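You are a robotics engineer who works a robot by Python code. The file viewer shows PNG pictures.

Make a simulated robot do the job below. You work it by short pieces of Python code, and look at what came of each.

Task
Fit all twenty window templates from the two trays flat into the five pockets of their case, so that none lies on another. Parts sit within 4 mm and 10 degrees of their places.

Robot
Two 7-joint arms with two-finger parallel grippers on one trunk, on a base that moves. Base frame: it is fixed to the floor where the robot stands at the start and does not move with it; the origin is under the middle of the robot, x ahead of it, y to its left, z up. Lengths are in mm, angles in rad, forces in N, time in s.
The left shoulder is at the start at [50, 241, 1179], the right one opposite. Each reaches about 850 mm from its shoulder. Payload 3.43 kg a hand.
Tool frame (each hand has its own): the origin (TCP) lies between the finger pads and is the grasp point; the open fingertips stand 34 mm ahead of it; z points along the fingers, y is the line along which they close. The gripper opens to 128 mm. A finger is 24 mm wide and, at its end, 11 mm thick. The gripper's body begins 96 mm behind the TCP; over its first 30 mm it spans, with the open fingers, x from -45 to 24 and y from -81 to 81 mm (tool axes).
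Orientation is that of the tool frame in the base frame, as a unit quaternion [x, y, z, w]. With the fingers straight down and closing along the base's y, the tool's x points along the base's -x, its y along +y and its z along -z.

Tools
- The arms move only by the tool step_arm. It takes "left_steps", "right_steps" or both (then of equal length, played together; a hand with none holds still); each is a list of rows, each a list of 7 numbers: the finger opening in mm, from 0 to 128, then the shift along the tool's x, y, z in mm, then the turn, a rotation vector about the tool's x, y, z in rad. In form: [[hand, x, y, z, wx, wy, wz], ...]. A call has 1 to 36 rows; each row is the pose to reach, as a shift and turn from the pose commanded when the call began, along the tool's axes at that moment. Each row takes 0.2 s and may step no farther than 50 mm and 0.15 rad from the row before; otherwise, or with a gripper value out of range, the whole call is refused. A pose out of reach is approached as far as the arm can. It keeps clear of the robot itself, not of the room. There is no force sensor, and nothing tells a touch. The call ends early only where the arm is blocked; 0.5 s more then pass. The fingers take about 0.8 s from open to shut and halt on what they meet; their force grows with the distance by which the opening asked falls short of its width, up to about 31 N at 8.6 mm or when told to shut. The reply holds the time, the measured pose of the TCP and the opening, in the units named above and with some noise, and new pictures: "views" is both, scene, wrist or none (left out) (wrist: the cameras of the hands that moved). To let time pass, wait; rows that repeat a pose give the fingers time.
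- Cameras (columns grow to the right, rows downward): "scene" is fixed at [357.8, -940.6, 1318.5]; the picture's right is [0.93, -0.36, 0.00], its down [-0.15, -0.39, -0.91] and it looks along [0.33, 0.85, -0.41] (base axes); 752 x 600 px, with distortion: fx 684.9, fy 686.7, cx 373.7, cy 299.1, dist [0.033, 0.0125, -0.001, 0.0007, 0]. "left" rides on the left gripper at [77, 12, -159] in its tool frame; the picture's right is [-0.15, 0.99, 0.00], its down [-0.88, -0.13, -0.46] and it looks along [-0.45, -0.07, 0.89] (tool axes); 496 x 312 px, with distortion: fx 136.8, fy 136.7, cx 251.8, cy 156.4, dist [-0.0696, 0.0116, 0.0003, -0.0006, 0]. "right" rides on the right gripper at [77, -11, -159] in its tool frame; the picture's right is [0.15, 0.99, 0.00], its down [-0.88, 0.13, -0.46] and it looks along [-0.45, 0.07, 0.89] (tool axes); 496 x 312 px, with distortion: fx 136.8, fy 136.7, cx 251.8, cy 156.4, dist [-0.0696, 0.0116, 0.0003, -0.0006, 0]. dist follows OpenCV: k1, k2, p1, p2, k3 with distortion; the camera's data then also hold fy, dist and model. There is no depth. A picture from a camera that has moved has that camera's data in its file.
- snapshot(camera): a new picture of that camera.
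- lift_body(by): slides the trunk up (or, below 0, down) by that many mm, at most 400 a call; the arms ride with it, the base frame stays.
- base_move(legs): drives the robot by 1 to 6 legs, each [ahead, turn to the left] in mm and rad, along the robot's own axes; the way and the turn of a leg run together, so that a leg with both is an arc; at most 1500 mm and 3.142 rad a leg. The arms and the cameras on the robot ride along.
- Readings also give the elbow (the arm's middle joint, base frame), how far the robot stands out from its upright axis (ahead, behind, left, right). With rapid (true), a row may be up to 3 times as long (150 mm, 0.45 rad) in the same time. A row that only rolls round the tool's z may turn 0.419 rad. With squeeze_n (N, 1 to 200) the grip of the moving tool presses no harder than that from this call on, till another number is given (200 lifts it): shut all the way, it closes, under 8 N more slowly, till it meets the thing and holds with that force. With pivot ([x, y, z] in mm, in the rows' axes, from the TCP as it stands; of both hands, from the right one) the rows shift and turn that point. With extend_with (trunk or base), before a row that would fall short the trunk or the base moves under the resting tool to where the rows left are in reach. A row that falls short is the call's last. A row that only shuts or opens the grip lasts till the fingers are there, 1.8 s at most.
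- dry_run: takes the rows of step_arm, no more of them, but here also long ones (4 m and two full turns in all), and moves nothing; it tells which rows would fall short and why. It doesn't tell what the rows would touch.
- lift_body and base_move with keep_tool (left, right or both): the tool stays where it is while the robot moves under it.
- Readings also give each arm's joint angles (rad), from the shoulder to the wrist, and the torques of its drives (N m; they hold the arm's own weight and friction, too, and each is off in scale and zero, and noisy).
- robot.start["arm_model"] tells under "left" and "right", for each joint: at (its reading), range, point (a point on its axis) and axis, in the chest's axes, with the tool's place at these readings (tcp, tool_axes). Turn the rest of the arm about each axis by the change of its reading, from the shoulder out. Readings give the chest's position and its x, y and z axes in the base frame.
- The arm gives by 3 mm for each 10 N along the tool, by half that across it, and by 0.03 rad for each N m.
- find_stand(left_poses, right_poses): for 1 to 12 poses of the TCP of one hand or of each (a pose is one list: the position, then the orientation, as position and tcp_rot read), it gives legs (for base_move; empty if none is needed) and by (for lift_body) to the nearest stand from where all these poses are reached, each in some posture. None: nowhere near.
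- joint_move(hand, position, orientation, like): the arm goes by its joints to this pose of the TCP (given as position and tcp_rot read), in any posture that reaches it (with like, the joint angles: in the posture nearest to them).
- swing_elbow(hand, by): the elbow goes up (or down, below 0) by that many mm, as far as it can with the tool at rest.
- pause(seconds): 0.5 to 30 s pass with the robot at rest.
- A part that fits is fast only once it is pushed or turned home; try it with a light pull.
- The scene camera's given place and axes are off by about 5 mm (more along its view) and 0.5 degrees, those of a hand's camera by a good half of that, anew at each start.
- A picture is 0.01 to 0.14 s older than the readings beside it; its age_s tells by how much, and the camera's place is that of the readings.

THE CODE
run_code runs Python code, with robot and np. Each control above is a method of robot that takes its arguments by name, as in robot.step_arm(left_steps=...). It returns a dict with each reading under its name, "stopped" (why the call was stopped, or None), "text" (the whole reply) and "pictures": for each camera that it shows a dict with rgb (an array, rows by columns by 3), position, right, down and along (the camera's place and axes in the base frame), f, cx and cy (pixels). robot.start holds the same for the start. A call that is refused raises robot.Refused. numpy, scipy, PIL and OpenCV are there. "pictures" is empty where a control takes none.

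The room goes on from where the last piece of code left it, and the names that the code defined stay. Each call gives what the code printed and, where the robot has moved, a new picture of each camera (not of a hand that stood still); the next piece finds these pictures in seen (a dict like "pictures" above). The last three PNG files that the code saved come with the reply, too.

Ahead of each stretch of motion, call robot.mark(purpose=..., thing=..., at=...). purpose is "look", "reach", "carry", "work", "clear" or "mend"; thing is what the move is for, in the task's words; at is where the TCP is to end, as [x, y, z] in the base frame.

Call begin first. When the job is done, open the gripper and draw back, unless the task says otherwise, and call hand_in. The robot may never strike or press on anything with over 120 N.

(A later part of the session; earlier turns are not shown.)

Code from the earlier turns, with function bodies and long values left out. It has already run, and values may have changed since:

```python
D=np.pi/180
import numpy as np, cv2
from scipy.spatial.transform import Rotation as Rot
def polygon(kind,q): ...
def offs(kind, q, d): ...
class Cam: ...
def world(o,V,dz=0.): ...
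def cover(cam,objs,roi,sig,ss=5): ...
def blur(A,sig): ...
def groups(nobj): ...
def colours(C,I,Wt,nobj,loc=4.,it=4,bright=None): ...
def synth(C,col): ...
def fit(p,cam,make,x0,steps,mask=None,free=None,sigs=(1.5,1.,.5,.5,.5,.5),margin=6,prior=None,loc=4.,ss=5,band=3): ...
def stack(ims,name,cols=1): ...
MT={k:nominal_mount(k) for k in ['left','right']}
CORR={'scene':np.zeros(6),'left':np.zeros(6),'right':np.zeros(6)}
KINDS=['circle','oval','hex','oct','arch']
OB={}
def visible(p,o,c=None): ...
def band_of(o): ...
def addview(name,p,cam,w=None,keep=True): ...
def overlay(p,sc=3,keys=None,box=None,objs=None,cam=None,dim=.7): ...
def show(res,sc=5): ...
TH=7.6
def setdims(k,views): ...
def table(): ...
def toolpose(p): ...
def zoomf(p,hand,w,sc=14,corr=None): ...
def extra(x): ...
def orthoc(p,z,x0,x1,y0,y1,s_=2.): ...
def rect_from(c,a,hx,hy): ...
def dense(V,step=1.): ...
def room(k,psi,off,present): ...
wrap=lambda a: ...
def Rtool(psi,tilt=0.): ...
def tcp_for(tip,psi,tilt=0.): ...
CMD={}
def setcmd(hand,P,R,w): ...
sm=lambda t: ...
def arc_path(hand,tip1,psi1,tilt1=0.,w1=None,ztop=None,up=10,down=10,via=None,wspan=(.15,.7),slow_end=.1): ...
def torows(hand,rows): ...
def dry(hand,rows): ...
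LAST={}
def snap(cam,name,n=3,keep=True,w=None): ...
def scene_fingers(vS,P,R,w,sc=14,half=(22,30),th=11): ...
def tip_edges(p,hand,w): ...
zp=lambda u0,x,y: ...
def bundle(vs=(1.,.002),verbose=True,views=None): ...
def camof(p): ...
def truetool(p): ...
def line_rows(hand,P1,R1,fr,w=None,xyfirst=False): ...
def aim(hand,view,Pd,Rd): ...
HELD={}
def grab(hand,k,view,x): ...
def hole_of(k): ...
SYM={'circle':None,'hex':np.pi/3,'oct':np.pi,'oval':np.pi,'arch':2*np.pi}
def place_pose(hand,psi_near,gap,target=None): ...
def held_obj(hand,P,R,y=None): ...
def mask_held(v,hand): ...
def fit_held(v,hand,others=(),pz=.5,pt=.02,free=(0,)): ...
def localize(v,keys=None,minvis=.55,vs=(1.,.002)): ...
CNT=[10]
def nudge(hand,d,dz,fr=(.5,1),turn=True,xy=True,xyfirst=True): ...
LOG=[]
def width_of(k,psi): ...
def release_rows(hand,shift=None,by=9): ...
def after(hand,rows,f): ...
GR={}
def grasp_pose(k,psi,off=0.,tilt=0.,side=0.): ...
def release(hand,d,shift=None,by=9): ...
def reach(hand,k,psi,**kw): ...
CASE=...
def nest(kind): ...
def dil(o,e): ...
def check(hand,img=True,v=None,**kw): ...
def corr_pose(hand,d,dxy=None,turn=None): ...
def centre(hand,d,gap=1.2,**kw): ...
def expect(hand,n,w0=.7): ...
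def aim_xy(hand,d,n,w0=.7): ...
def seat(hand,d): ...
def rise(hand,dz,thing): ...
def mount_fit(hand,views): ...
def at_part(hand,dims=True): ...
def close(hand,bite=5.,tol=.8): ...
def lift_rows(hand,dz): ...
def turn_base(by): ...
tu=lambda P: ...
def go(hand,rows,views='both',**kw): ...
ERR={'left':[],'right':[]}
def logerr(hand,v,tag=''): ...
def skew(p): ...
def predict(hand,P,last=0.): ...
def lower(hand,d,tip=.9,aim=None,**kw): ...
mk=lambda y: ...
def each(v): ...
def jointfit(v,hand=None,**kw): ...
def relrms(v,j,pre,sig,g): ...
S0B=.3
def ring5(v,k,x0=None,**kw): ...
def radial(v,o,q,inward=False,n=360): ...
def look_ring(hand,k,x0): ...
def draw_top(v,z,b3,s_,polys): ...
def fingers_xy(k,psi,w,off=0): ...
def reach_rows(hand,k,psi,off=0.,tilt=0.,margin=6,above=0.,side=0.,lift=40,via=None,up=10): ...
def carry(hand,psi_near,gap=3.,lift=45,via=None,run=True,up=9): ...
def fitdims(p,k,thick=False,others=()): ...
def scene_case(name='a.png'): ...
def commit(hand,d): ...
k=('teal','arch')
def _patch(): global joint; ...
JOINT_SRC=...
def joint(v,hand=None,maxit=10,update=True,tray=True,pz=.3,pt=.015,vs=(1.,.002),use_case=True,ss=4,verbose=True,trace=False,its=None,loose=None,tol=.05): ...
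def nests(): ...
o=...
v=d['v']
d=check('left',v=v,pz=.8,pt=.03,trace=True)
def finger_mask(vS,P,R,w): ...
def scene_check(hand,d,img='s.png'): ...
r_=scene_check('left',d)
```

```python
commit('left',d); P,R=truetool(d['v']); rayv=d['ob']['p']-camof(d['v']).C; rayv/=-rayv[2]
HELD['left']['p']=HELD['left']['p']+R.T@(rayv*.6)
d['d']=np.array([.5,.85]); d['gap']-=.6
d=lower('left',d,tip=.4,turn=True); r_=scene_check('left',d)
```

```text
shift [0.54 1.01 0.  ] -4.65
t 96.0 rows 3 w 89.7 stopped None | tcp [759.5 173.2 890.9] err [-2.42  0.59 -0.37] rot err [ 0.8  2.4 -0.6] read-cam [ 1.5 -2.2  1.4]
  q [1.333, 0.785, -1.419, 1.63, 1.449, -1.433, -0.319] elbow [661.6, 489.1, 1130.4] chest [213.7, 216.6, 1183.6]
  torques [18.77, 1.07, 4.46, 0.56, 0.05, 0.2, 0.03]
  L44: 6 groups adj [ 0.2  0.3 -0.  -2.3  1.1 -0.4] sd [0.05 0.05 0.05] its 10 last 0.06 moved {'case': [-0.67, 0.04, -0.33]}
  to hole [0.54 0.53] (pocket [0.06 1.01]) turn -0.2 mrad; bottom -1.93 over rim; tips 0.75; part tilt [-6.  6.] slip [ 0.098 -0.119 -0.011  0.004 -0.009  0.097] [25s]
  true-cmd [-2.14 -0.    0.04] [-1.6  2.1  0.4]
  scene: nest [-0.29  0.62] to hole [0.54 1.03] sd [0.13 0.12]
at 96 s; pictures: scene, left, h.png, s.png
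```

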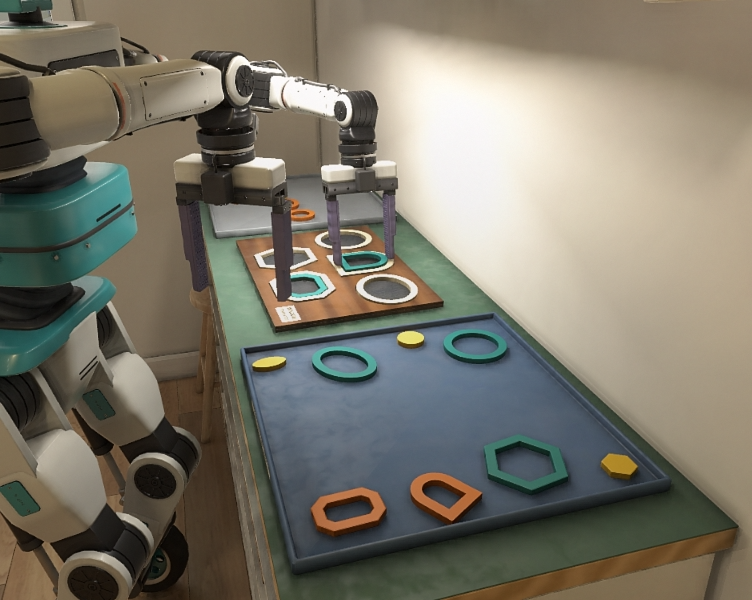

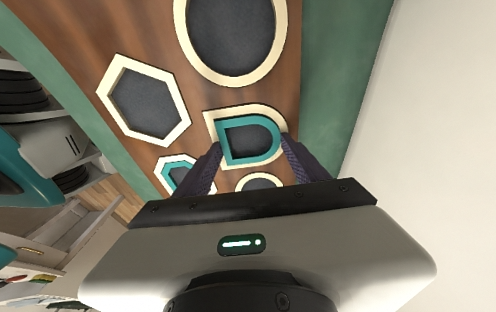

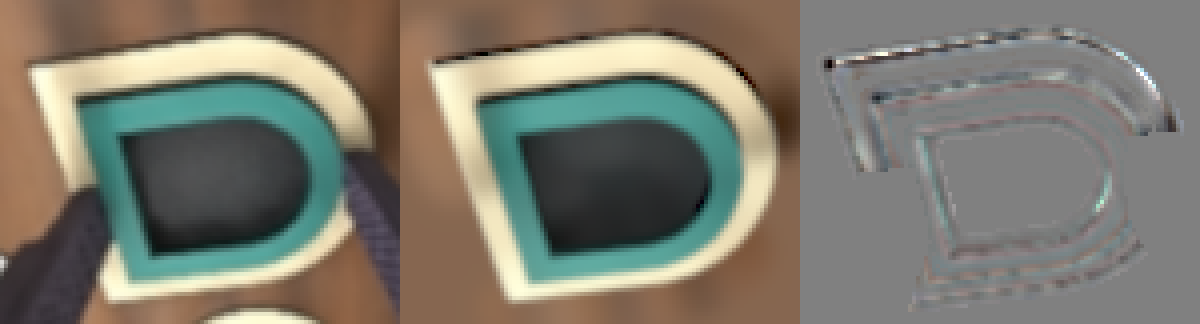

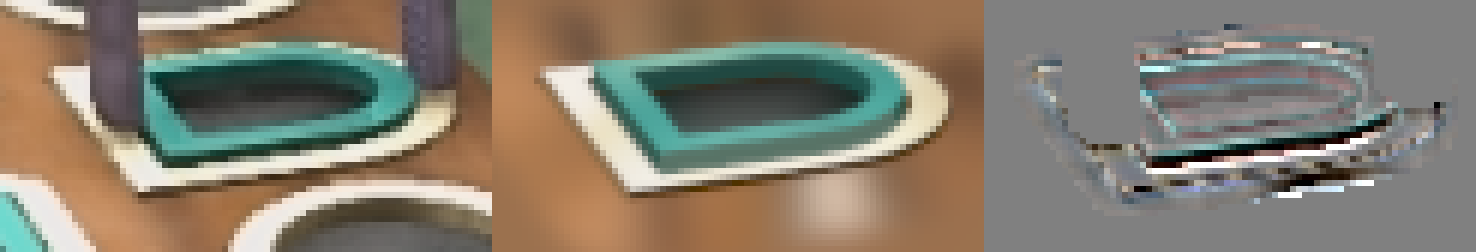

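```python
release('left',d,shift=np.array([.3,.6,0]),by=8)
c=CMD['left']; tip=c['P']+c['R'].apply([0,0,34.])
rows=arc_path('left',tip+[0,0,95],c['psi'],0.,up=14,down=0,ztop=tip[2]+80,slow_end=.15); print(dry('left',rows),np.round([r_[1][2] for r_ in rows]))
t=np.arange(1,7)/6; rows=[]
for f in sm(t):
    tl=c['tilt']*(1-np.clip((f-.15)/.85,0,1)); R=Rtool(c['psi'],tl); rows.append((c['w'],tip+[0,0,95*f]-R.apply([0,0,34.]),R,c['psi'],tl))
robot.mark(purpose='clear',thing='teal arch window template',at=[float(v) for v in rows[-1][1]]); go('left',rows)
def survey(hand,**kw):
    CNT[0]+=1; v=snap(hand,hand[0].upper()+str(CNT[0]),keep=False); J=joint(v,**kw); return v,J
v,J=survey('left',loose=[('teal','arch')]); logerr('left',v); nests(); stack([show(r_,3) for j,r_ in J['out'].items() if j[0]=='P'],'a.png',2)
def rebase(hand,v):
    P,R=truetool(v); c=CMD[hand]; dr=(Rot.from_matrix(R)*c['R'].inv()).as_rotvec(); print('  rebase',(P-c['P']).round(2),(dr*1e3).round(1))
    c['P']=P; c['R']=Rot.from_rotvec(dr*.5)*c['R']; ERR[hand]=[(P.copy(),np.zeros(3),dr*500)]
v,J=survey('right',use_case=False); rebase('right',v)
```

```text
t 96.8 rows 2 w 97.7 stopped None
  q [1.333, 0.789, -1.417, 1.63, 1.449, -1.433, -0.321] elbow [664.5, 488.6, 1130.1] chest [213.7, 216.6, 1183.6]
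  torques [19.23, 0.84, 4.52, 0.69, 0.09, 0.05, 0.03]
every row is in reach [897. 913. 938. 965. 982. 987. 987.]
t 98.5 rows 6 w 97.7 stopped None | tcp [761.5 170.9 988. ] err [-0.51  2.4   1.37] rot err [ 2.3  3.7 -0.6] read-cam [ 1.5 -2.  -0.2]
  q [1.562, 0.675, -1.41, 1.546, 1.562, -1.728, -0.276] elbow [676.5, 452.5, 1178.5] chest [213.9, 217.1, 1176.8]
  torques [20.36, 0.01, 4.3, 0.26, -0.03, -0.06, 0.07]
  L45: 6 groups adj [ 0.2  0.5  0.4 -2.9  3.5 -1.4] sd [0.07 0.06 0.07] its 10 last 0.05 moved {('cream', 'arch'): [-0.53, 0.19, -2.96], ('teal', 'arch'): [0.43, 0.36, 3.06], 'case': [-0.68, 0.2, 0.47]}
  true-cmd [0.11 1.11 1.45] [-1.1  1.8  2.2]
circle [('cream', [0.07, 0.26], None)]
oval [('cream', [0.89, 0.57], 0.1)]
hex [('cream', [-0.06, 0.04], -0.0)]
oct [('cream', [-0.49, -0.25], -0.2), ('teal', [-1.14, 0.35], 0.1)]
arch [('cream', [-0.06, -0.29], 0.0), ('teal', [0.66, -0.05], 0.4)]
  R46: 6 groups adj [-0.2 -0.9 -0.6 -2.7  0.9 -2. ] sd [0.16 0.17 0.22] its 10 last 0.2 moved {('yellow', 'oval'): [-0.71, 0.02, 9.4], ('teal', 'oval'): [-0.19, 0.49, -1.98], ('teal', 'circle'): [0.64, -0.11, 0.0], ('teal', 'hex'): [0.36, 0.21, 5.12], ('yellow', 'hex'): [0.21, 0.0, -12.12]}
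  rebase [0.11 1.17 1.2 ] [-3.5 -3.7 -0.9]
at 98 s; pictures: scene, left, a.png
```

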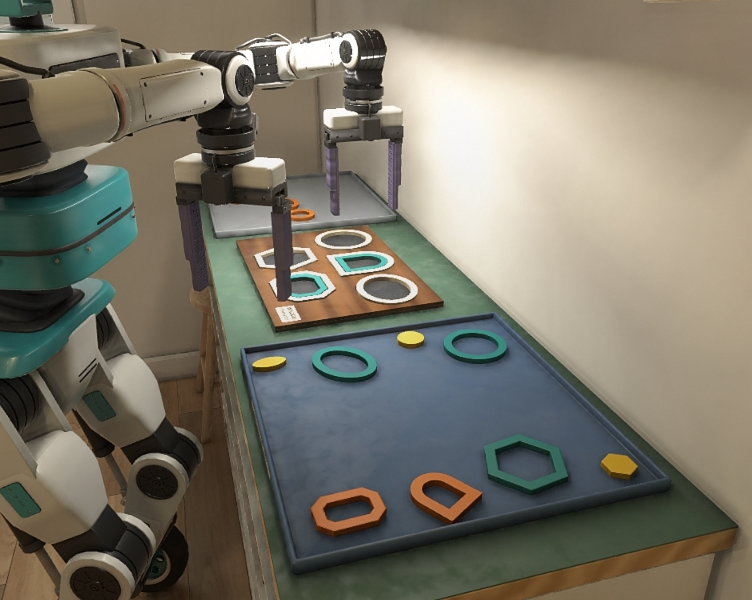

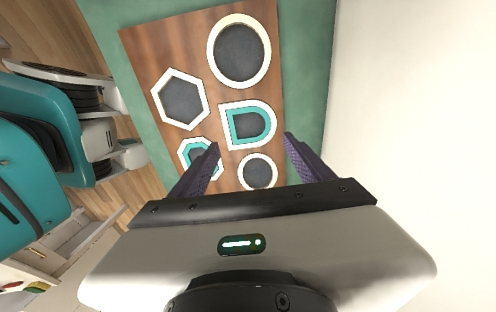

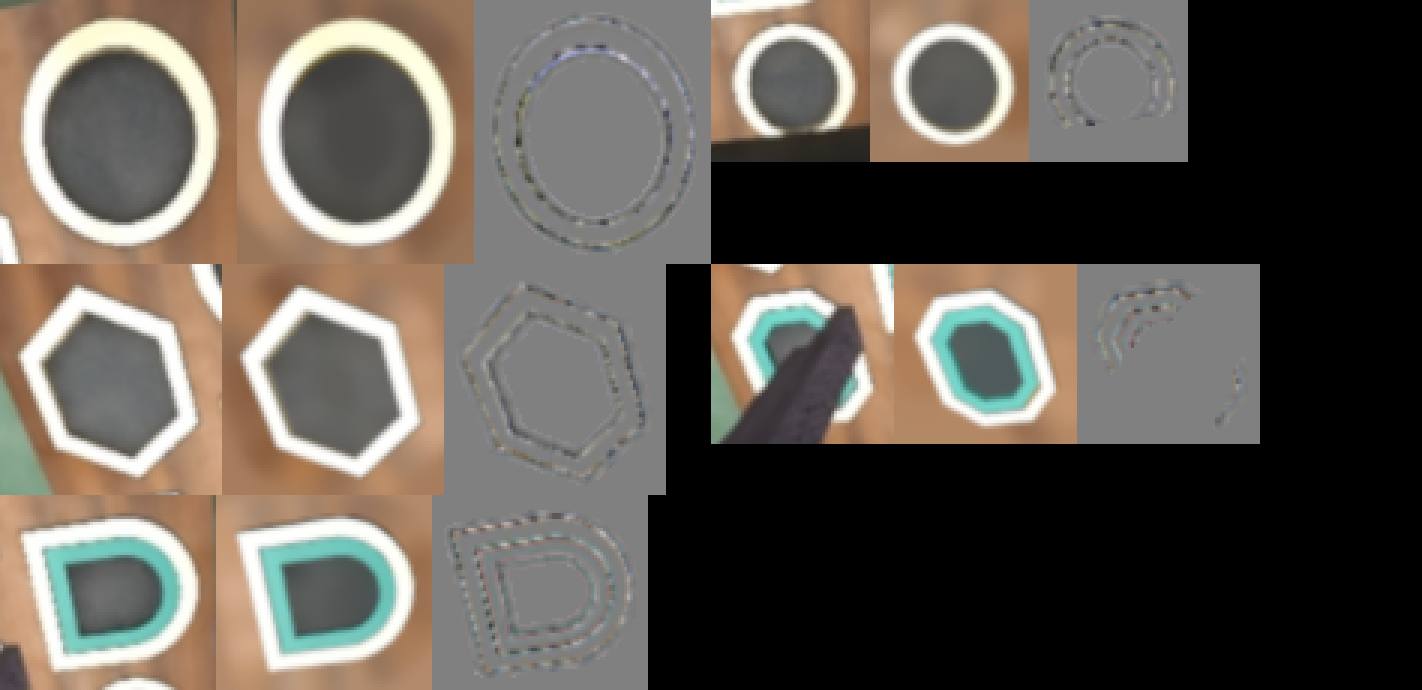

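```python
CASE['sd']=np.array([.6,.4,.0015]); DEPTH=3.8
def at_part(hand,dims=False):
    g=GR[hand]; k=g['k']; CNT[0]+=1; v=snap(hand,hand[0].upper()+str(CNT[0]),keep=False)
    J=joint(v,use_case=False,maxit=7); logerr(hand,v); o=OB[k]
    r_=fitdims(v,k); print('  size',np.round(o['out'],2),round(band_of(o),2),'->',r_['x'][5:].round(2),r_['x'][4].round(2),'at',(r_['x'][:2]-o['p'][:2]).round(2))
    P,R=truetool(v); Pw,Rw=grasp_pose(k,g['psi'],g['off'],g['tilt'],g['side']); e=Pw-P
    print('  to grasp (tool axes)',(R.T@e).round(2),'rot',((Rw*Rot.from_matrix(R).inv()).as_rotvec()*1e3).round(1))
    stack([show(J['out'][k],4)],'g.png'); g.update(v=v,e=e); return v
def close(hand,bite=5.,tol=.8):
    g=GR[hand]; k=g['k']; c=CMD[hand]; e=g['e'].copy(); w=width_of(k,g['psi']); rows=[]; P=c['P']
    if abs(e[2])>tol or np.linalg.norm(e[:2])>2.2:
        P=P+e*.8; rows+=line_rows(hand,P,c['R'],[1],w=min(c['w'],w+7))
    go(hand,rows+line_rows(hand,P,c['R'],[1],w=w-bite),views='wrist')
    CNT[0]+=1; v=snap(hand,hand[0].upper()+str(CNT[0]),keep=False); p0=OB[k]['p'].copy(); OB[k]['sd']=np.array([2,2,.05])
    if not rows: v['adj']=g['v']['adj'].copy()
    joint(v,use_case=False,maxit=7); logerr(hand,v); grab(hand,k,v,np.r_[OB[k]['p'][:2],OB[k]['a']]); OB[k]['held']=True; g['v2']=v
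    print('  width',round(w,1),'read',LAST['r'][hand+'_width'],'part moved',(OB[k]['p'][:2]-p0[:2]).round(2)); return v
k=('teal','oval'); v=reach('right',k,OB[k]['a'],up=0,lift=60)
```

```text
t 101.6 rows 14 w 87.7 stopped None | tcp [ 606.6 -161.7  882.9] err [-0.18  0.38 -0.82] rot err [ 2.9 -2.8 -1.6] read-cam [-0.4 -0.7  0.8]
  q [1.515, 0.543, -1.682, 1.456, -1.6, 1.422, -1.641] elbow [326.8, -273.3, 1163.0] chest [214.1, 216.9, 1180.9]
  torques [13.6, 0.33, 6.51, 0.99, -0.03, -0.21, 0.02]
  R47: 3 groups adj [ 0.1  0.2 -1.4 -1.4 -1.5 -0.7] sd [0.09 0.09 0.1 ] its 7 last 0.05 moved {('cream', 'oval'): [0.36, 0.28, 2.18], ('yellow', 'oval'): [-0.22, 0.01, -10.48], ('teal', 'oval'): [-0.02, -0.32, -2.92]}
  true-cmd [-0.45  0.49  0.58] [ 0.8 -2.3 -1.7]
  size [48.96 37.86 12.7 ] 11.03 -> [48.89 37.86] 11.03 at [-0.01  0.04]
  to grasp (tool axes) [-1.06 -0.02  0.42] rot [-0.8  2.3  1.7]
at 102 s; pictures: scene, right, g.png
```

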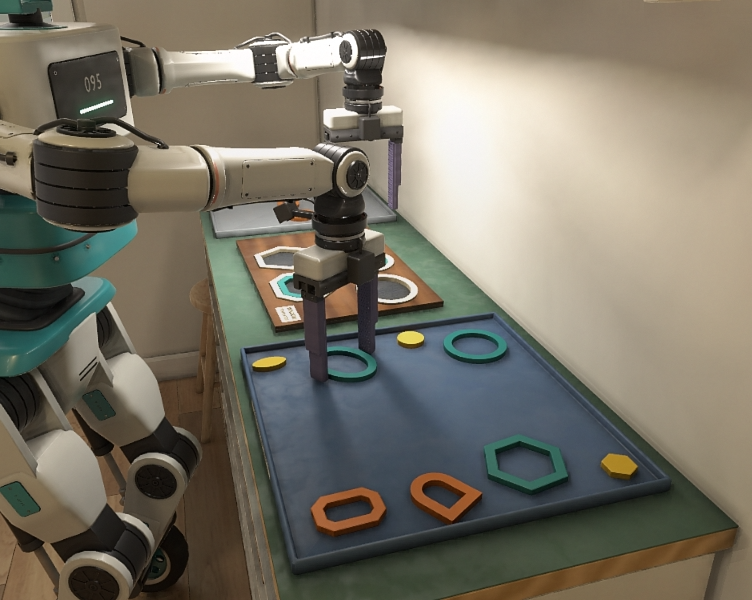

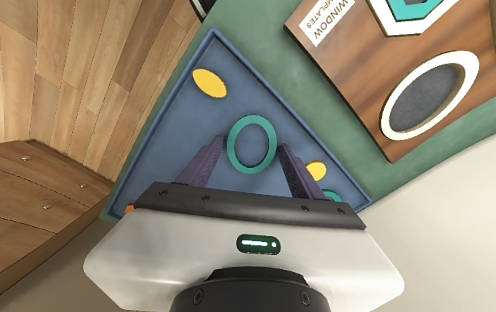

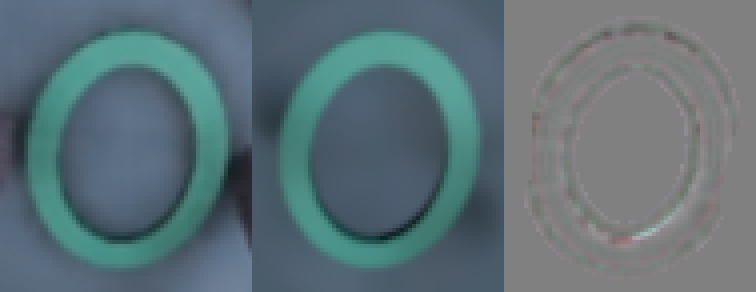

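```python
v=close('right')
robot.mark(purpose='carry',thing='teal oval window template',at=[760,205,933])
go('right',lift_rows('right',50),views='none')
r_=turn_base(0.75)
def survey_held(hand):
    CNT[0]+=1; v=snap(hand,hand[0].upper()+str(CNT[0]),keep=False); mask_held(v,hand); v['fmask']=v['mask']; H=HELD.pop(hand)
    try: J=joint(v,maxit=7)
    finally: HELD[hand]=H
    return v
v=survey_held('right'); rebase('right',v)
v,J=survey('left',use_case=False,maxit=7); rebase('left',v)
```

```text
t 102.4 rows 1 w 75.5 stopped None | tcp [ 606.5 -161.8  882.8] err [-0.28  0.26 -0.91] rot err [ 2.9 -2.9 -1.9] read-cam [-0.3 -0.7  0.7]
  q [1.515, 0.543, -1.682, 1.456, -1.6, 1.422, -1.641] elbow [326.8, -273.3, 1163.0] chest [214.1, 216.9, 1180.9]
  torques [13.46, -0.65, 6.41, 0.72, 0.12, -0.06, -0.02]
  R48: 4 groups adj [-0.2 -0.3 -1.1 -2.  -2.2  0. ] sd [0.09 0.1  0.11] its 7 last 0.06 moved {('yellow', 'oval'): [-0.33, -0.03, 4.08], ('teal', 'oval'): [-0.44, -0.23, 2.71], ('yellow', 'circle'): [-0.14, -0.34, 0.0]}
  true-cmd [-1.03  0.21  0.11] [ 0.1 -2.5 -3. ]
in hand [-1.06  0.07 30.15] tips below top 3.85
  width 75.7 read 75.5 part moved [-0.44 -0.23]
t 103.5 rows 4 w 75.5 stopped None
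  q [1.592, 0.552, -1.639, 1.475, -1.546, 1.51, -1.637] elbow [326.4, -276.8, 1186.5] chest [214.0, 216.9, 1180.9]
  torques [13.53, -0.61, 6.64, 0.32, 0.14, 0.04, -0.08]
t: 106.0
left_position: [642.6, 562.2, 987.9]
left_tcp_rot: [0.413, 0.911, -0.001, -0.001]
left_width: 97.7
left_joint angles: [1.555, 0.677, -1.41, 1.55, 1.557, -1.723, -0.276]
left_joint torques: [21.21, -0.6, 4.21, -0.13, -0.03, -0.23, 0.07]
left_elbow: [382.6, 709.0, 1179.2]
right_position: [758.8, 215.8, 933.1]
right_tcp_rot: [0.144, 0.99, 0.003, -0.001]
right_width: 75.5
right_joint angles: [1.592, 0.55, -1.639, 1.471, -1.546, 1.511, -1.637]
right_joint torques: [13.48, -0.04, 6.54, 0.58, 0.16, -0.14, -0.06]
right_elbow: [635.3, -58.3, 1185.7]
trunk travel left (down, up): [-352.0, 49.0]
robot x, y, heading: [214.2, 218.2, 0.29]
stands out: [579.0, 280.0, 487.0, 451.0]
chest position: [214.2, 216.6, 1180.9]
chest axes: [[0.9572, 0.2894, 0.0], [-0.2894, 0.9572, 0.0003], [0.0001, -0.0003, 1.0]]
left rides to [643.1 561.2 986.6] read [642.6, 562.2, 987.9]
right rides to [760.  215.2 933.7] read [758.8, 215.8, 933.1]
  R49: 10 groups adj [-0.1 -1.1  0.1  1.8  0.2 -0.5] sd [0.06 0.05 0.04] its 7 last 0.12 moved {('cream', 'oval'): [-0.24, -0.59, -0.66], ('cream', 'oct'): [0.48, -0.13, 3.81], ('teal', 'oct'): [0.78, -0.3, -5.94], ('cream', 'arch'): [0.25, -0.44, 3.74], ('orange', 'circle'): [-0.3, -0.1, 0.0]}
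  rebase [-0.33  1.09 -0.95] [5.4 1.6 0.2]
  L50: 5 groups adj [ 0.3 -0.8  0.5  0.2 -1.   1. ] sd [0.17 0.2  0.25] its 7 last 0.1 moved {('orange', 'hex'): [0.73, 0.46, 7.44], ('yellow', 'oct'): [-0.51, 0.14, -19.05], ('orange', 'oval'): [0.16, -0.32, -2.41], ('yellow', 'arch'): [0.45, 0.22, 3.98]}
  rebase [-0.57  0.88  0.2 ] [-0.3  1.4 -1.8]
at 106 s; pictures: scene, right, left
```

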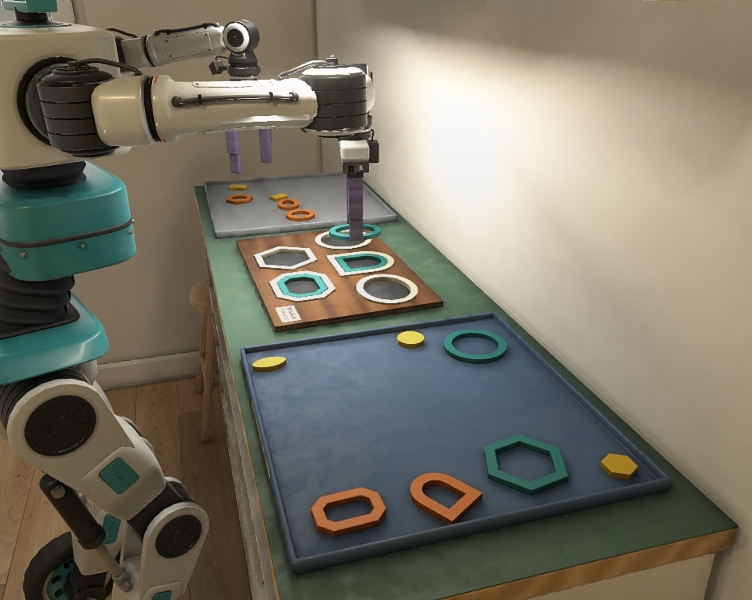

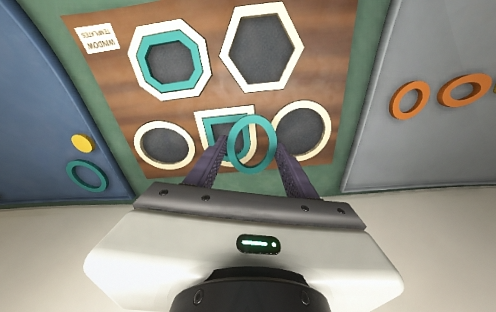

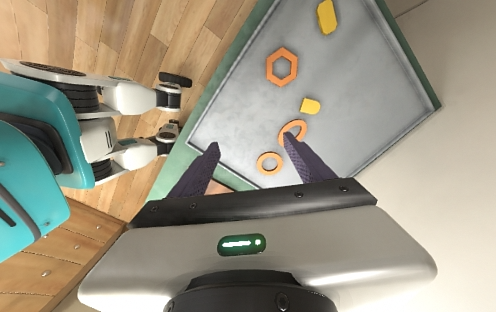

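```python
def scene_check(hand,d,img='s.png',use=True):
    """the scene camera tells where along the hand camera's ray the held part is"""
    k=HELD[hand]['k']; vS=snap('scene','s',n=5,keep=False); P,R=truetool(d['v']); m=vS['mask']|finger_mask(vS,P,R,d['v']['w']); js=nest(k[1]); ob=d['ob']; c=camof(vS)
    for kd in KINDS:
        if kd!=k[1]:
            o=OB['cream',kd]; mm=np.zeros_like(m); cv2.fillPoly(mm,[np.round(c.proj(world(o,polygon(kd,offs(kd,o['out'],-2))))*16).astype(np.int32)],1,8,4); m=m|cv2.dilate(mm,np.ones((3,3),np.uint8))
    rv=ob['p']-camof(d['v']).C; rv/=-rv[2]; los=(ob['p']-c.C)[:2]; los/=np.linalg.norm(los); lat=np.array([los[1],-los[0],0])
    def mk(y):
        objs=[dict(OB[j],p=OB[j]['p']+[y[0],y[1],0]) for j in js]; objs=[dil(o,y[4]) if not o.get('pocket') else o for o in objs]
        return objs+[dil(dict(ob,p=ob['p']+[y[0],y[1],0]+y[2]*lat+y[3]*rv,t=TH+min(0,d['gap']-y[3]+.4)),y[5])]
    r_=fit(vS,c,mk,np.zeros(6),[.5,1,.5,.5,.4,.4],mask=m,prior=[1,1,1,1.5,.4,.4],sigs=(1,.7,.45,.45,.45,.45,.45))
    if r_ is None: print('  scene: hidden'); return d
    y=r_['x']; print('  scene: nest',y[:2].round(2),'held lateral',y[2].round(2),'lower by',y[3].round(2),'sd',r_['sd'][2:4].round(2),'n',r_['n']); stack([show(r_,6)],img)
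    if use and r_['sd'][3]<.25 and abs(y[3])<2:
        dl=.65*y[3]*rv+.25*np.clip(y[2],-.8,.8)*lat; d['d']=d['d']-dl[:2]; d['dp']=d['dp']-dl[:2]; d['gap']+=dl[2]; d['ob']['p']=d['ob']['p']+dl
        HELD[hand]['p']=HELD[hand]['p']+R.T@(.65*y[3]*rv); print('  -> to hole',d['d'].round(2),'bottom',round(d['gap'],2))
    return d
def hover(hand,psi,**kw):
    if carry(hand,psi,**kw) is None: return None
    d=check(hand,pz=.5); commit(hand,d); return scene_check(hand,d)
d=hover('right',-92*D,lift=30,up=0)
```

```text
t 109.2 rows 14 w 75.5 stopped None | tcp [753.7  43.2 897.9] err [-1.18 -1.47  1.68] rot err [-1.7 -1.1 -0.5] read-cam [ 0.1  1.1 -0.2]
  q [1.564, 1.031, -1.702, 1.728, -1.599, 1.436, -0.553] elbow [573.0, -193.3, 1174.2] chest [213.9, 216.9, 1177.9]
  torques [10.54, 0.44, 6.27, 0.98, 0.02, -0.19, -0.12]
  R51: 4 groups adj [ 0.5 -1.6  0.1  1.7 -0.9 -1.6] sd [0.06 0.05 0.04] its 10 last 0.07 moved {('cream', 'oct'): [-0.56, 0.01, -1.77], ('teal', 'oct'): [-0.53, -0.16, 1.51], ('cream', 'arch'): [-0.36, 0.18, -0.08], 'case': [-0.86, 0.07, 1.02]}
  to hole [1.03 0.35] (pocket [0.29 0.08]) turn -1.6 mrad; bottom 4.05 over rim; tips 7.63; part tilt [18. -3.] slip [-0.398 -0.104 -0.155 -0.004 -0.019 -0.039] [27s]
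  true-cmd [-1.05  0.23  0.67] [-0.2  0.6  0.5]
  scene: nest [0.49 0.51] held lateral -0.04 lower by -0.77 sd [0.06 0.03] n 1700.0
  -> to hole [1.07 0.13] bottom 4.56
at 109 s; pictures: scene, right, h.png, s.png
```

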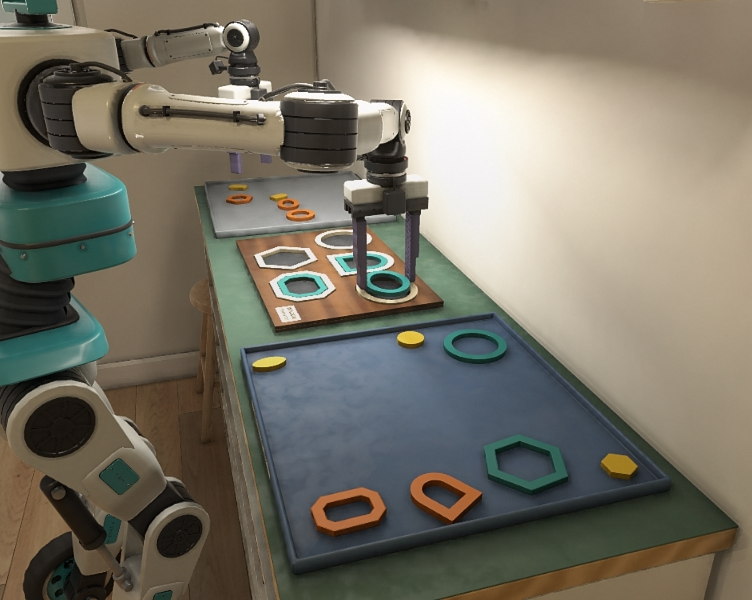

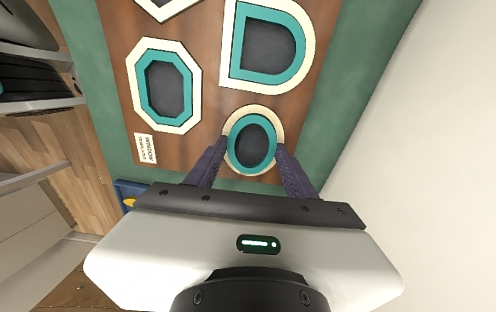

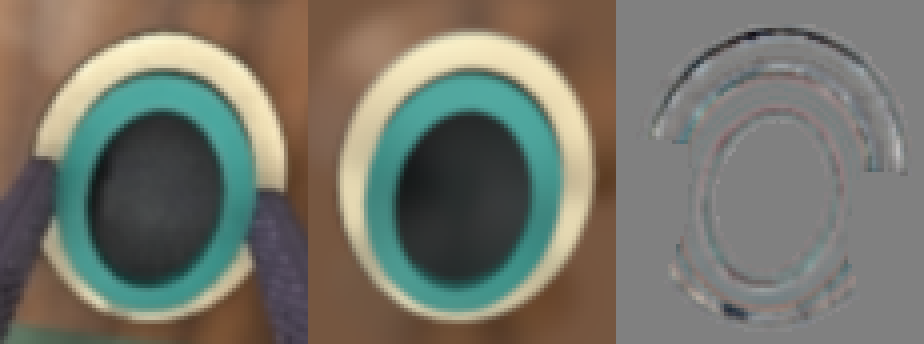

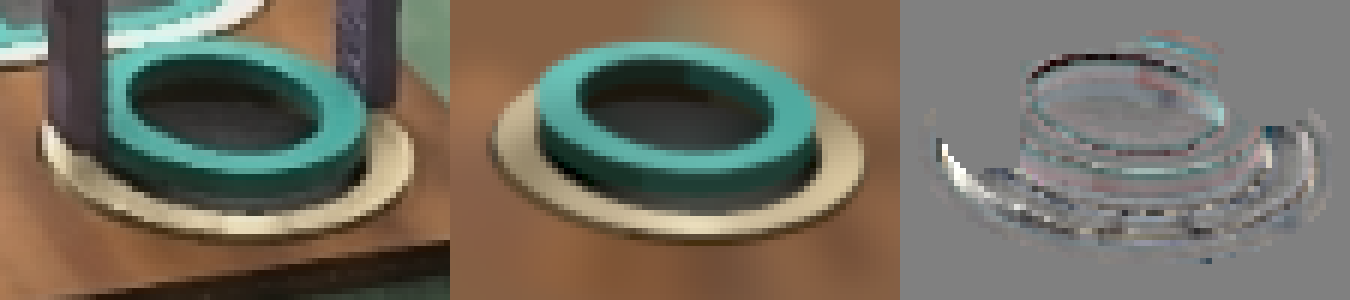

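```python
d['d']=np.array([1.0,.2]); d=lower('right',d,tip=.5); d=scene_check('right',d,use=False)
```

```text
shift [0.82 0.24 0.  ] -6.99
t 110.0 rows 3 w 75.5 stopped None | tcp [756.7  45.6 890. ] err [0.97 0.75 0.71] rot err [-3.8  0.7 -1.1] read-cam [-1.5  1.4  0.1]
  q [1.548, 1.021, -1.705, 1.712, -1.606, 1.422, -0.559] elbow [574.4, -191.1, 1173.0] chest [213.9, 217.1, 1177.9]
  torques [10.59, -0.06, 6.22, 0.25, 0.03, -0.22, -0.12]
  R52: 4 groups adj [-0.9  0.2 -0.2  3.  -0.1 -2.3] sd [0.06 0.05 0.04] its 10 last 0.04 moved {'case': [-0.91, 0.11, 0.69]}
  to hole [-0.77 -1.21] (pocket [-1.67 -1.59]) turn 12.5 mrad; bottom -2.29 over rim; tips 0.61; part tilt [13. -4.] slip [ 0.42   0.113 -0.152 -0.013  0.007  0.176] [26s]
  true-cmd [0.03 1.05 0.7 ] [-1.   2.3  0.9]
  scene: nest [0.36 0.68] held lateral -0.06 lower by -0.03 sd [0.05 0.02] n 1498.0
at 110 s; pictures: scene, right, h.png, s.png
```

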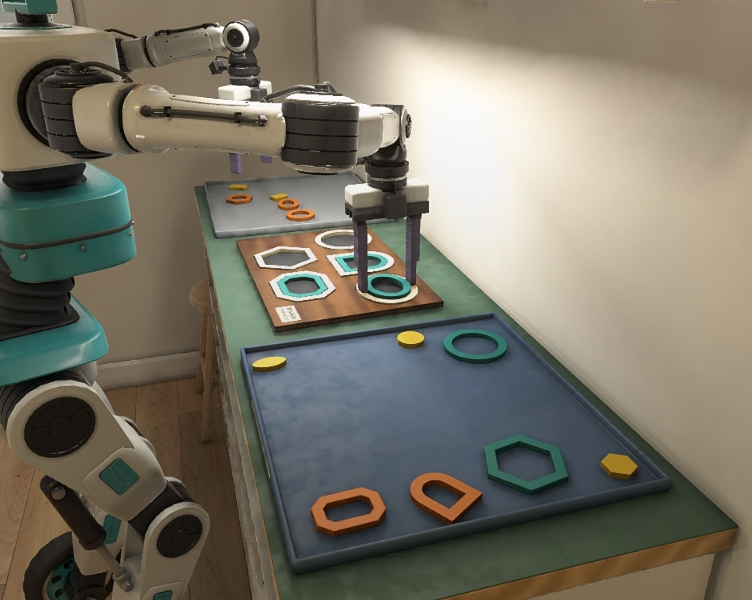

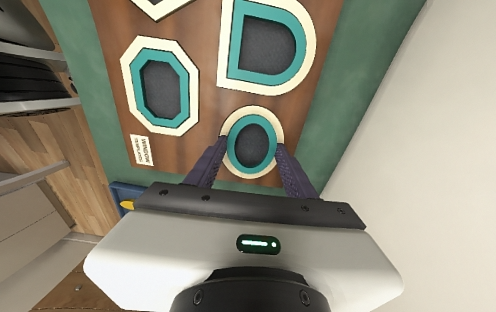

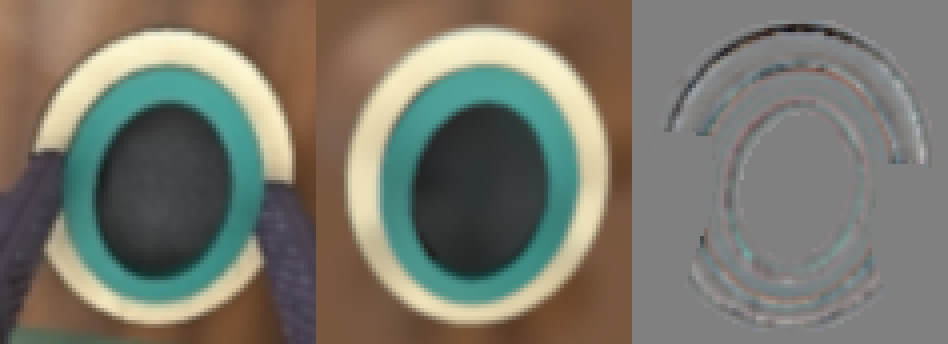

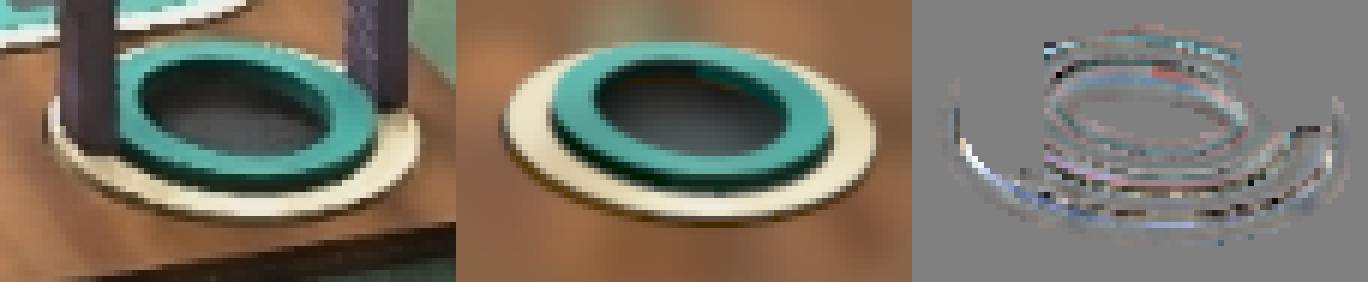

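```python
import inspect
pres=[k for k,o in OB.items() if o.get('grp') in('R','L') and not o.get('held')]
for ps in (-30,-45,-60,-75,-90,-105): print(ps,np.round(room(('teal','circle'),ps*D,0,pres),1))
release('right',d,shift=np.array([-1.0,-1.1,0]),by=8)
```

```text
-30 [89.8 32.6 99. ]
-45 [89.8 39.3 99. ]
-60 [89.8 25.  99. ]
-75 [89.8 19.2 99. ]
-90 [89.8 19.2 99. ]
-105 [89.8 18.7 32.4]
t 110.8 rows 2 w 83.3 stopped None
  q [1.546, 1.028, -1.705, 1.717, -1.606, 1.421, -0.559] elbow [576.8, -192.2, 1168.9] chest [213.8, 217.1, 1177.9]
  torques [10.0, 0.33, 5.65, 0.56, 0.11, 0.03, -0.1]
at 111 s; pictures: scene, right
```

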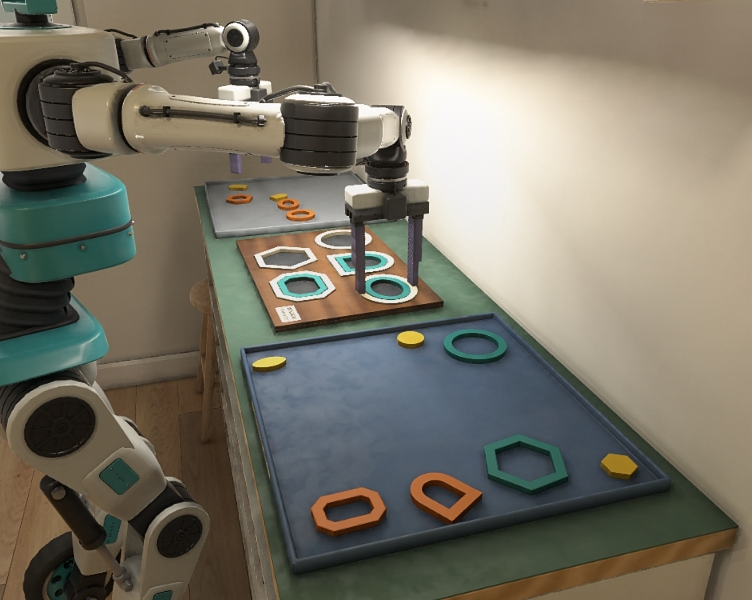

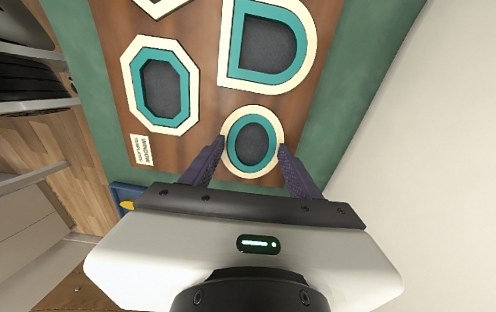

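```python
v=reach('right',('teal','circle'),-55*D)
```

```text
t 113.3 rows 11 w 101.4 stopped None | tcp [ 797.7 -183.5  884.3] err [-1.68  0.48  0.82] rot err [ 2.7 -4.1 -1.5] read-cam [0.3 0.1 0.4]
  q [1.48, 1.319, -1.656, 1.332, -1.552, 1.393, -1.874] elbow [508.7, -255.8, 1174.2] chest [214.1, 215.4, 1182.8]
  torques [8.25, 0.84, 6.08, 0.57, 0.05, -0.13, -0.02]
  R53: 4 groups adj [ 0.1  0.2 -1.4 -0.4  2.4 -0.2] sd [0.15 0.16 0.19] its 7 last 0.15 moved {('yellow', 'circle'): [-0.15, 0.48, 0.0], ('teal', 'circle'): [0.42, -0.23, 0.0], ('orange', 'arch'): [-0.52, -0.81, -2.43]}
  true-cmd [-1.59  1.09  2.16] [ 3.8 -5.8 -0.2]
  size [44.88] 11.03 -> [44.98] 11.03 at [-0.08  0.01]
  to grasp (tool axes) [-1.72  0.8   1.78] rot [-3.8  5.8  0.2]
at 113 s; pictures: scene, right, g.png
```

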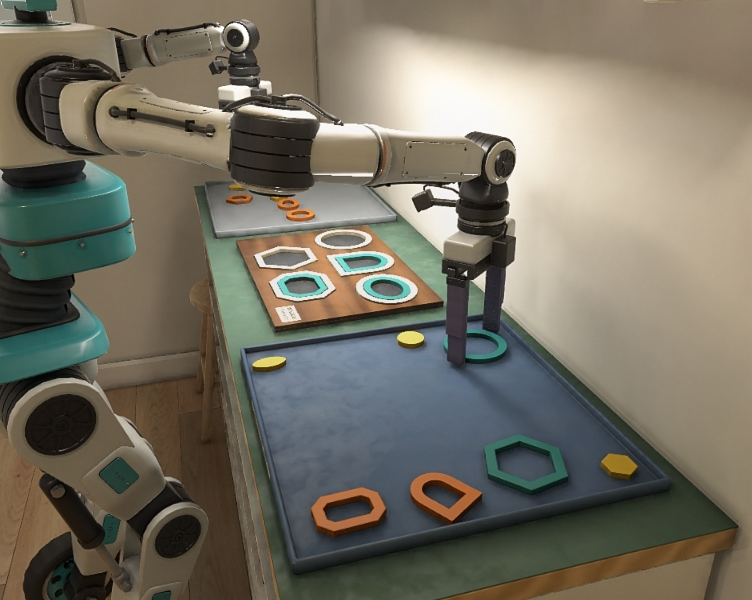

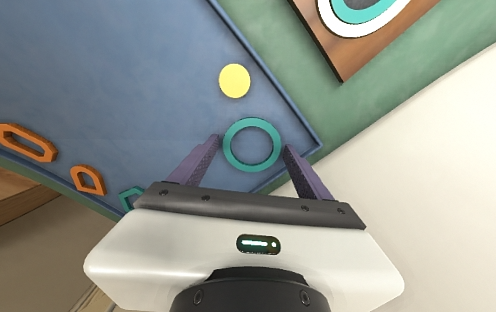

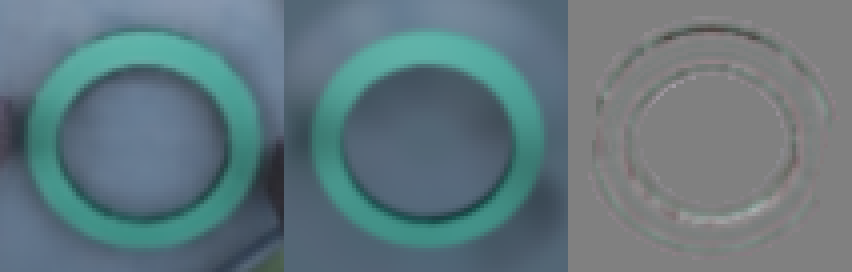

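```python
v=close('right')
```

```text
t 114.0 rows 2 w 89.1 stopped None | tcp [ 800.8 -184.6  883.2] err [0.18 0.11 1.22] rot err [-0.3 -4.3 -2.4] read-cam [-0.1  0.4 -0.1]
  q [1.478, 1.312, -1.656, 1.319, -1.55, 1.391, -1.88] elbow [508.2, -252.1, 1166.8] chest [214.0, 215.4, 1182.8]
  torques [8.77, 0.91, 6.36, 0.8, 0.09, -0.14, -0.04]
  R54: 4 groups adj [-0.2 -0.6 -1.3  1.6  3.  -0.2] sd [0.17 0.17 0.2 ] its 7 last 0.14 moved {('teal', 'circle'): [1.0, 0.61, 0.0]}
  true-cmd [-0.54  1.33  1.92] [ 2.7 -5.  -0.8]
in hand [ 0.02  0.16 30.31] tips below top 3.69
  width 89.8 read 89.1 part moved [1.   0.61]
at 114 s; pictures: scene, right
```

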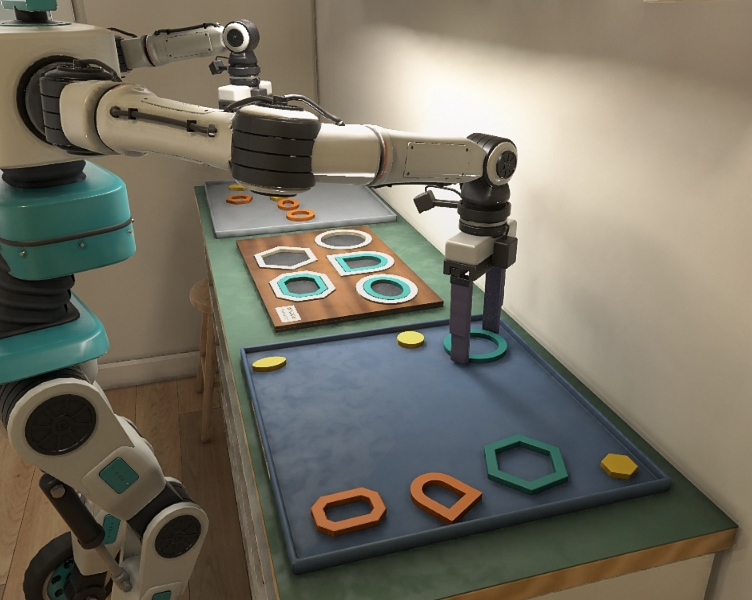

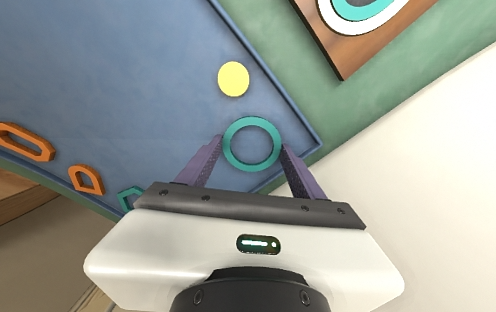

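```python
d=hover('right',-90*D)
```

```text
t 117.7 rows 16 w 89.1 stopped None | tcp [767.2 305.9 895.4] err [ 1.15  0.62 -0.32] rot err [ 2.7  0.4 -2.1] read-cam [-0.3 -0.9  0.1]
  q [1.513, 0.25, -1.646, 1.154, -1.585, 1.463, -0.367] elbow [642.9, 34.6, 1165.0] chest [214.1, 215.4, 1182.9]
  torques [15.48, 0.23, 5.72, 0.74, 0.03, -0.07, -0.14]
  R55: 3 groups adj [-0.2 -0.5  1.4  0.5 -3.2  1.7] sd [0.12 0.1  0.1 ] its 10 last 0.05 moved {'case': [-0.57, 0.44, -0.32]}
  to hole [-0.1  -0.11] (pocket [-0.2  -0.55]) turn 0.0 mrad; bottom 1.38 over rim; tips 4.47; part tilt [  1. -16.] slip [ 0.18  -0.257 -0.676  0.    -0.017  0.124] [6s]
  true-cmd [ 0.36  0.39 -1.81] [ 3.   2.5 -5. ]
  scene: nest [ 0.34 -0.37] held lateral -0.48 lower by -1.15 sd [0.1  0.04] n 1221.0
  -> to hole [ 0.05 -0.46] bottom 2.12
at 118 s; pictures: scene, right, h.png, s.png
```

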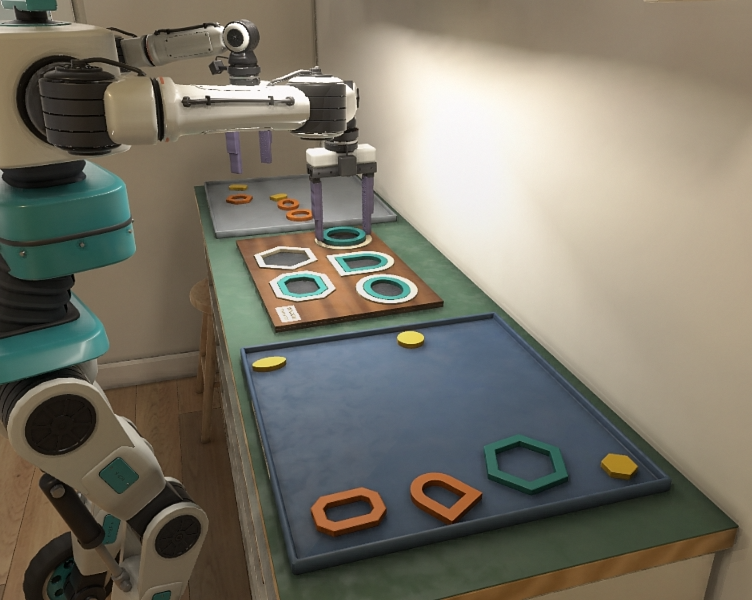

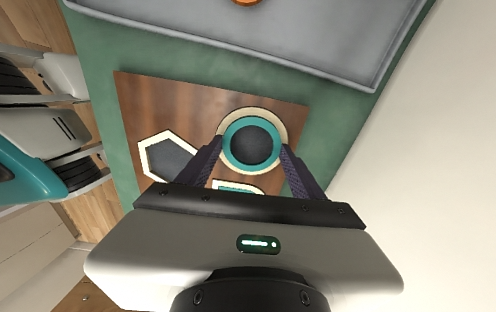

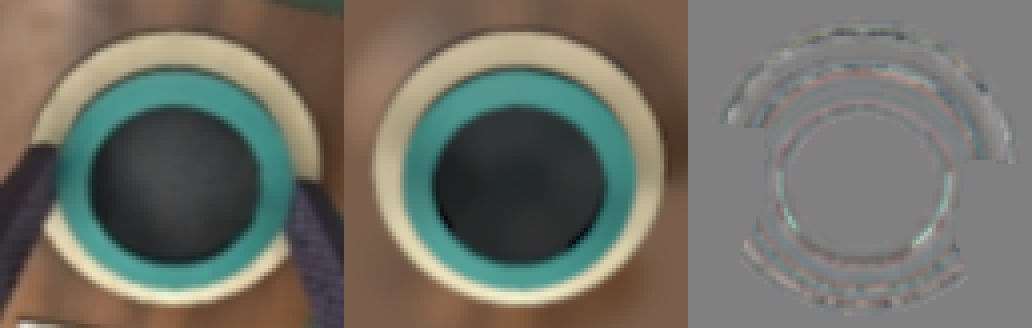

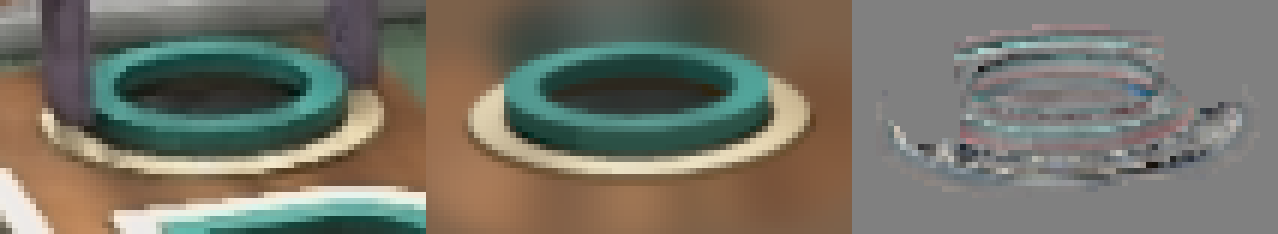

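```python
print(predict('right',CMD['right']['P'],last=.3), ERR['right'][-1][1])
for e in ERR['right']: print(e[0].round(0),e[1].round(2))
```

```text
[ 0.23324535  0.38518453 -1.13220419] [ 0.35672436  0.39030057 -1.81456549]
[760. 216. 933.] [0. 0. 0.]
[755.  45. 896.] [-1.05  0.23  0.67]
[756.  45. 889.] [0.03 1.05 0.7 ]
[ 799. -184.  883.] [-1.59  1.09  2.16]
[ 801. -185.  882.] [-0.54  1.33  1.92]
[766. 305. 896.] [ 0.36  0.39 -1.81]
at 118 s; pictures: none, as the robot has not moved
```

```python
d=lower('right',d,tip=.5)
```

```text
shift [ 0.17 -0.45  0.  ] -4.65
t 118.5 rows 3 w 89.1 stopped None | tcp [766.7 306.  891.4] err [0.49 1.13 0.37] rot err [2.3 0.3 0.3] read-cam [ 1.5 -1.2  0.2]
  q [1.508, 0.248, -1.649, 1.147, -1.588, 1.457, -0.372] elbow [639.7, 34.2, 1161.1] chest [214.1, 215.3, 1182.9]
  torques [14.7, 0.19, 5.77, 0.95, -0.02, -0.17, 0.01]
  R56: 3 groups adj [ 0.8 -0.3  0.2  1.1 -1.   1.5] sd [0.1  0.12 0.1 ] its 10 last 0.1 moved {}
  to hole [-1.01 -0.79] (pocket [-1.15 -1.39]) turn 0.0 mrad; bottom -1.30 over rim; tips 1.67; part tilt [-11.   4.] slip [-0.153  0.055  0.341  0.     0.022  0.124] [6s]
  true-cmd [ 1.08  1.52 -0.04] [ 3.3  0.7 -1.6]
at 119 s; pictures: scene, right, h.png
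```

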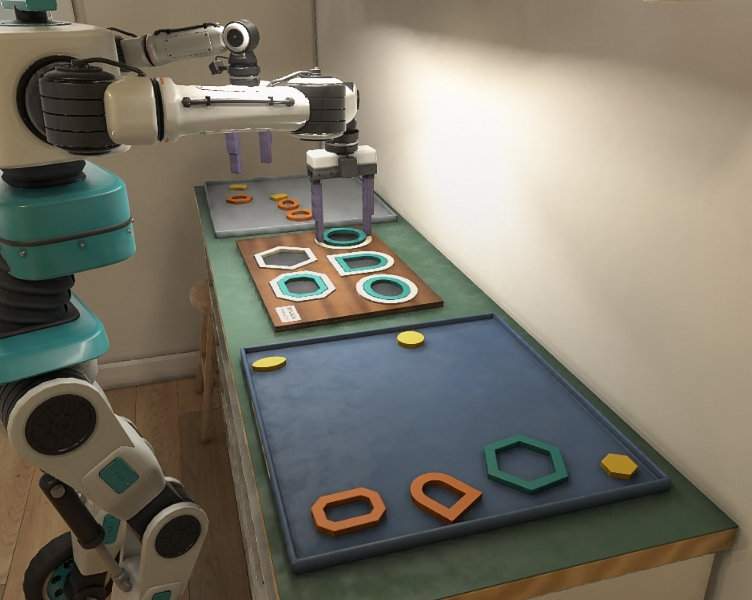

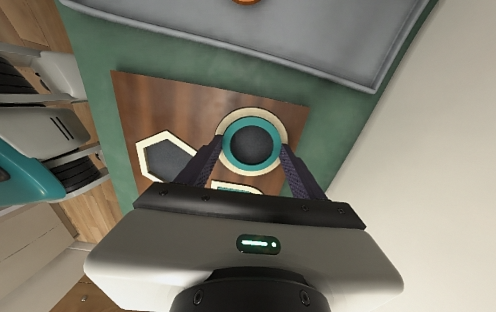

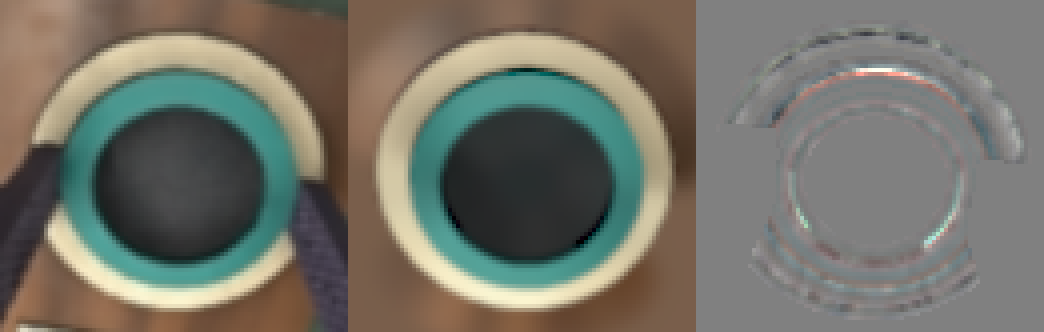

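```python
_=scene_check('right',d,use=False)
print(OB['cream','circle']['out'],OB['cream','circle'].get('inn'),OB['teal','circle']['out'],OB['teal','circle'].get('inn'))
for l in LOG[-6:]: print(l[1],l[3].round(2),l[4].round(1),l[5])
```

```text
scene: nest [ 0.3  -0.23] held lateral -0.37 lower by -0.57 sd [0.11 0.04] n 1169.0
[np.float64(57.37961099238243)] [np.float64(46.149489764239746)] [np.float64(44.87576157598045)] [np.float64(33.846380173446356)]
R51 [-1.05  0.23  0.67] [-0.2  0.6  0.5] [ 1.564  1.031 -1.702  1.728 -1.599  1.436 -0.553]
R52 [0.03 1.05 0.7 ] [-1.   2.3  0.9] [ 1.548  1.021 -1.705  1.712 -1.606  1.422 -0.559]
R53 [-1.59  1.09  2.16] [ 3.8 -5.8 -0.2] [ 1.48   1.319 -1.656  1.332 -1.552  1.393 -1.874]
R54 [-0.54  1.33  1.92] [ 2.7 -5.  -0.8] [ 1.478  1.312 -1.656  1.319 -1.55   1.391 -1.88 ]
R55 [ 0.36  0.39 -1.81] [ 3.   2.5 -5. ] [ 1.513  0.25  -1.646  1.154 -1.585  1.463 -0.367]
R56 [ 1.08  1.52 -0.04] [ 3.3  0.7 -1.6] [ 1.508  0.248 -1.649  1.147 -1.588  1.457 -0.372]
at 119 s; pictures: s.png
```

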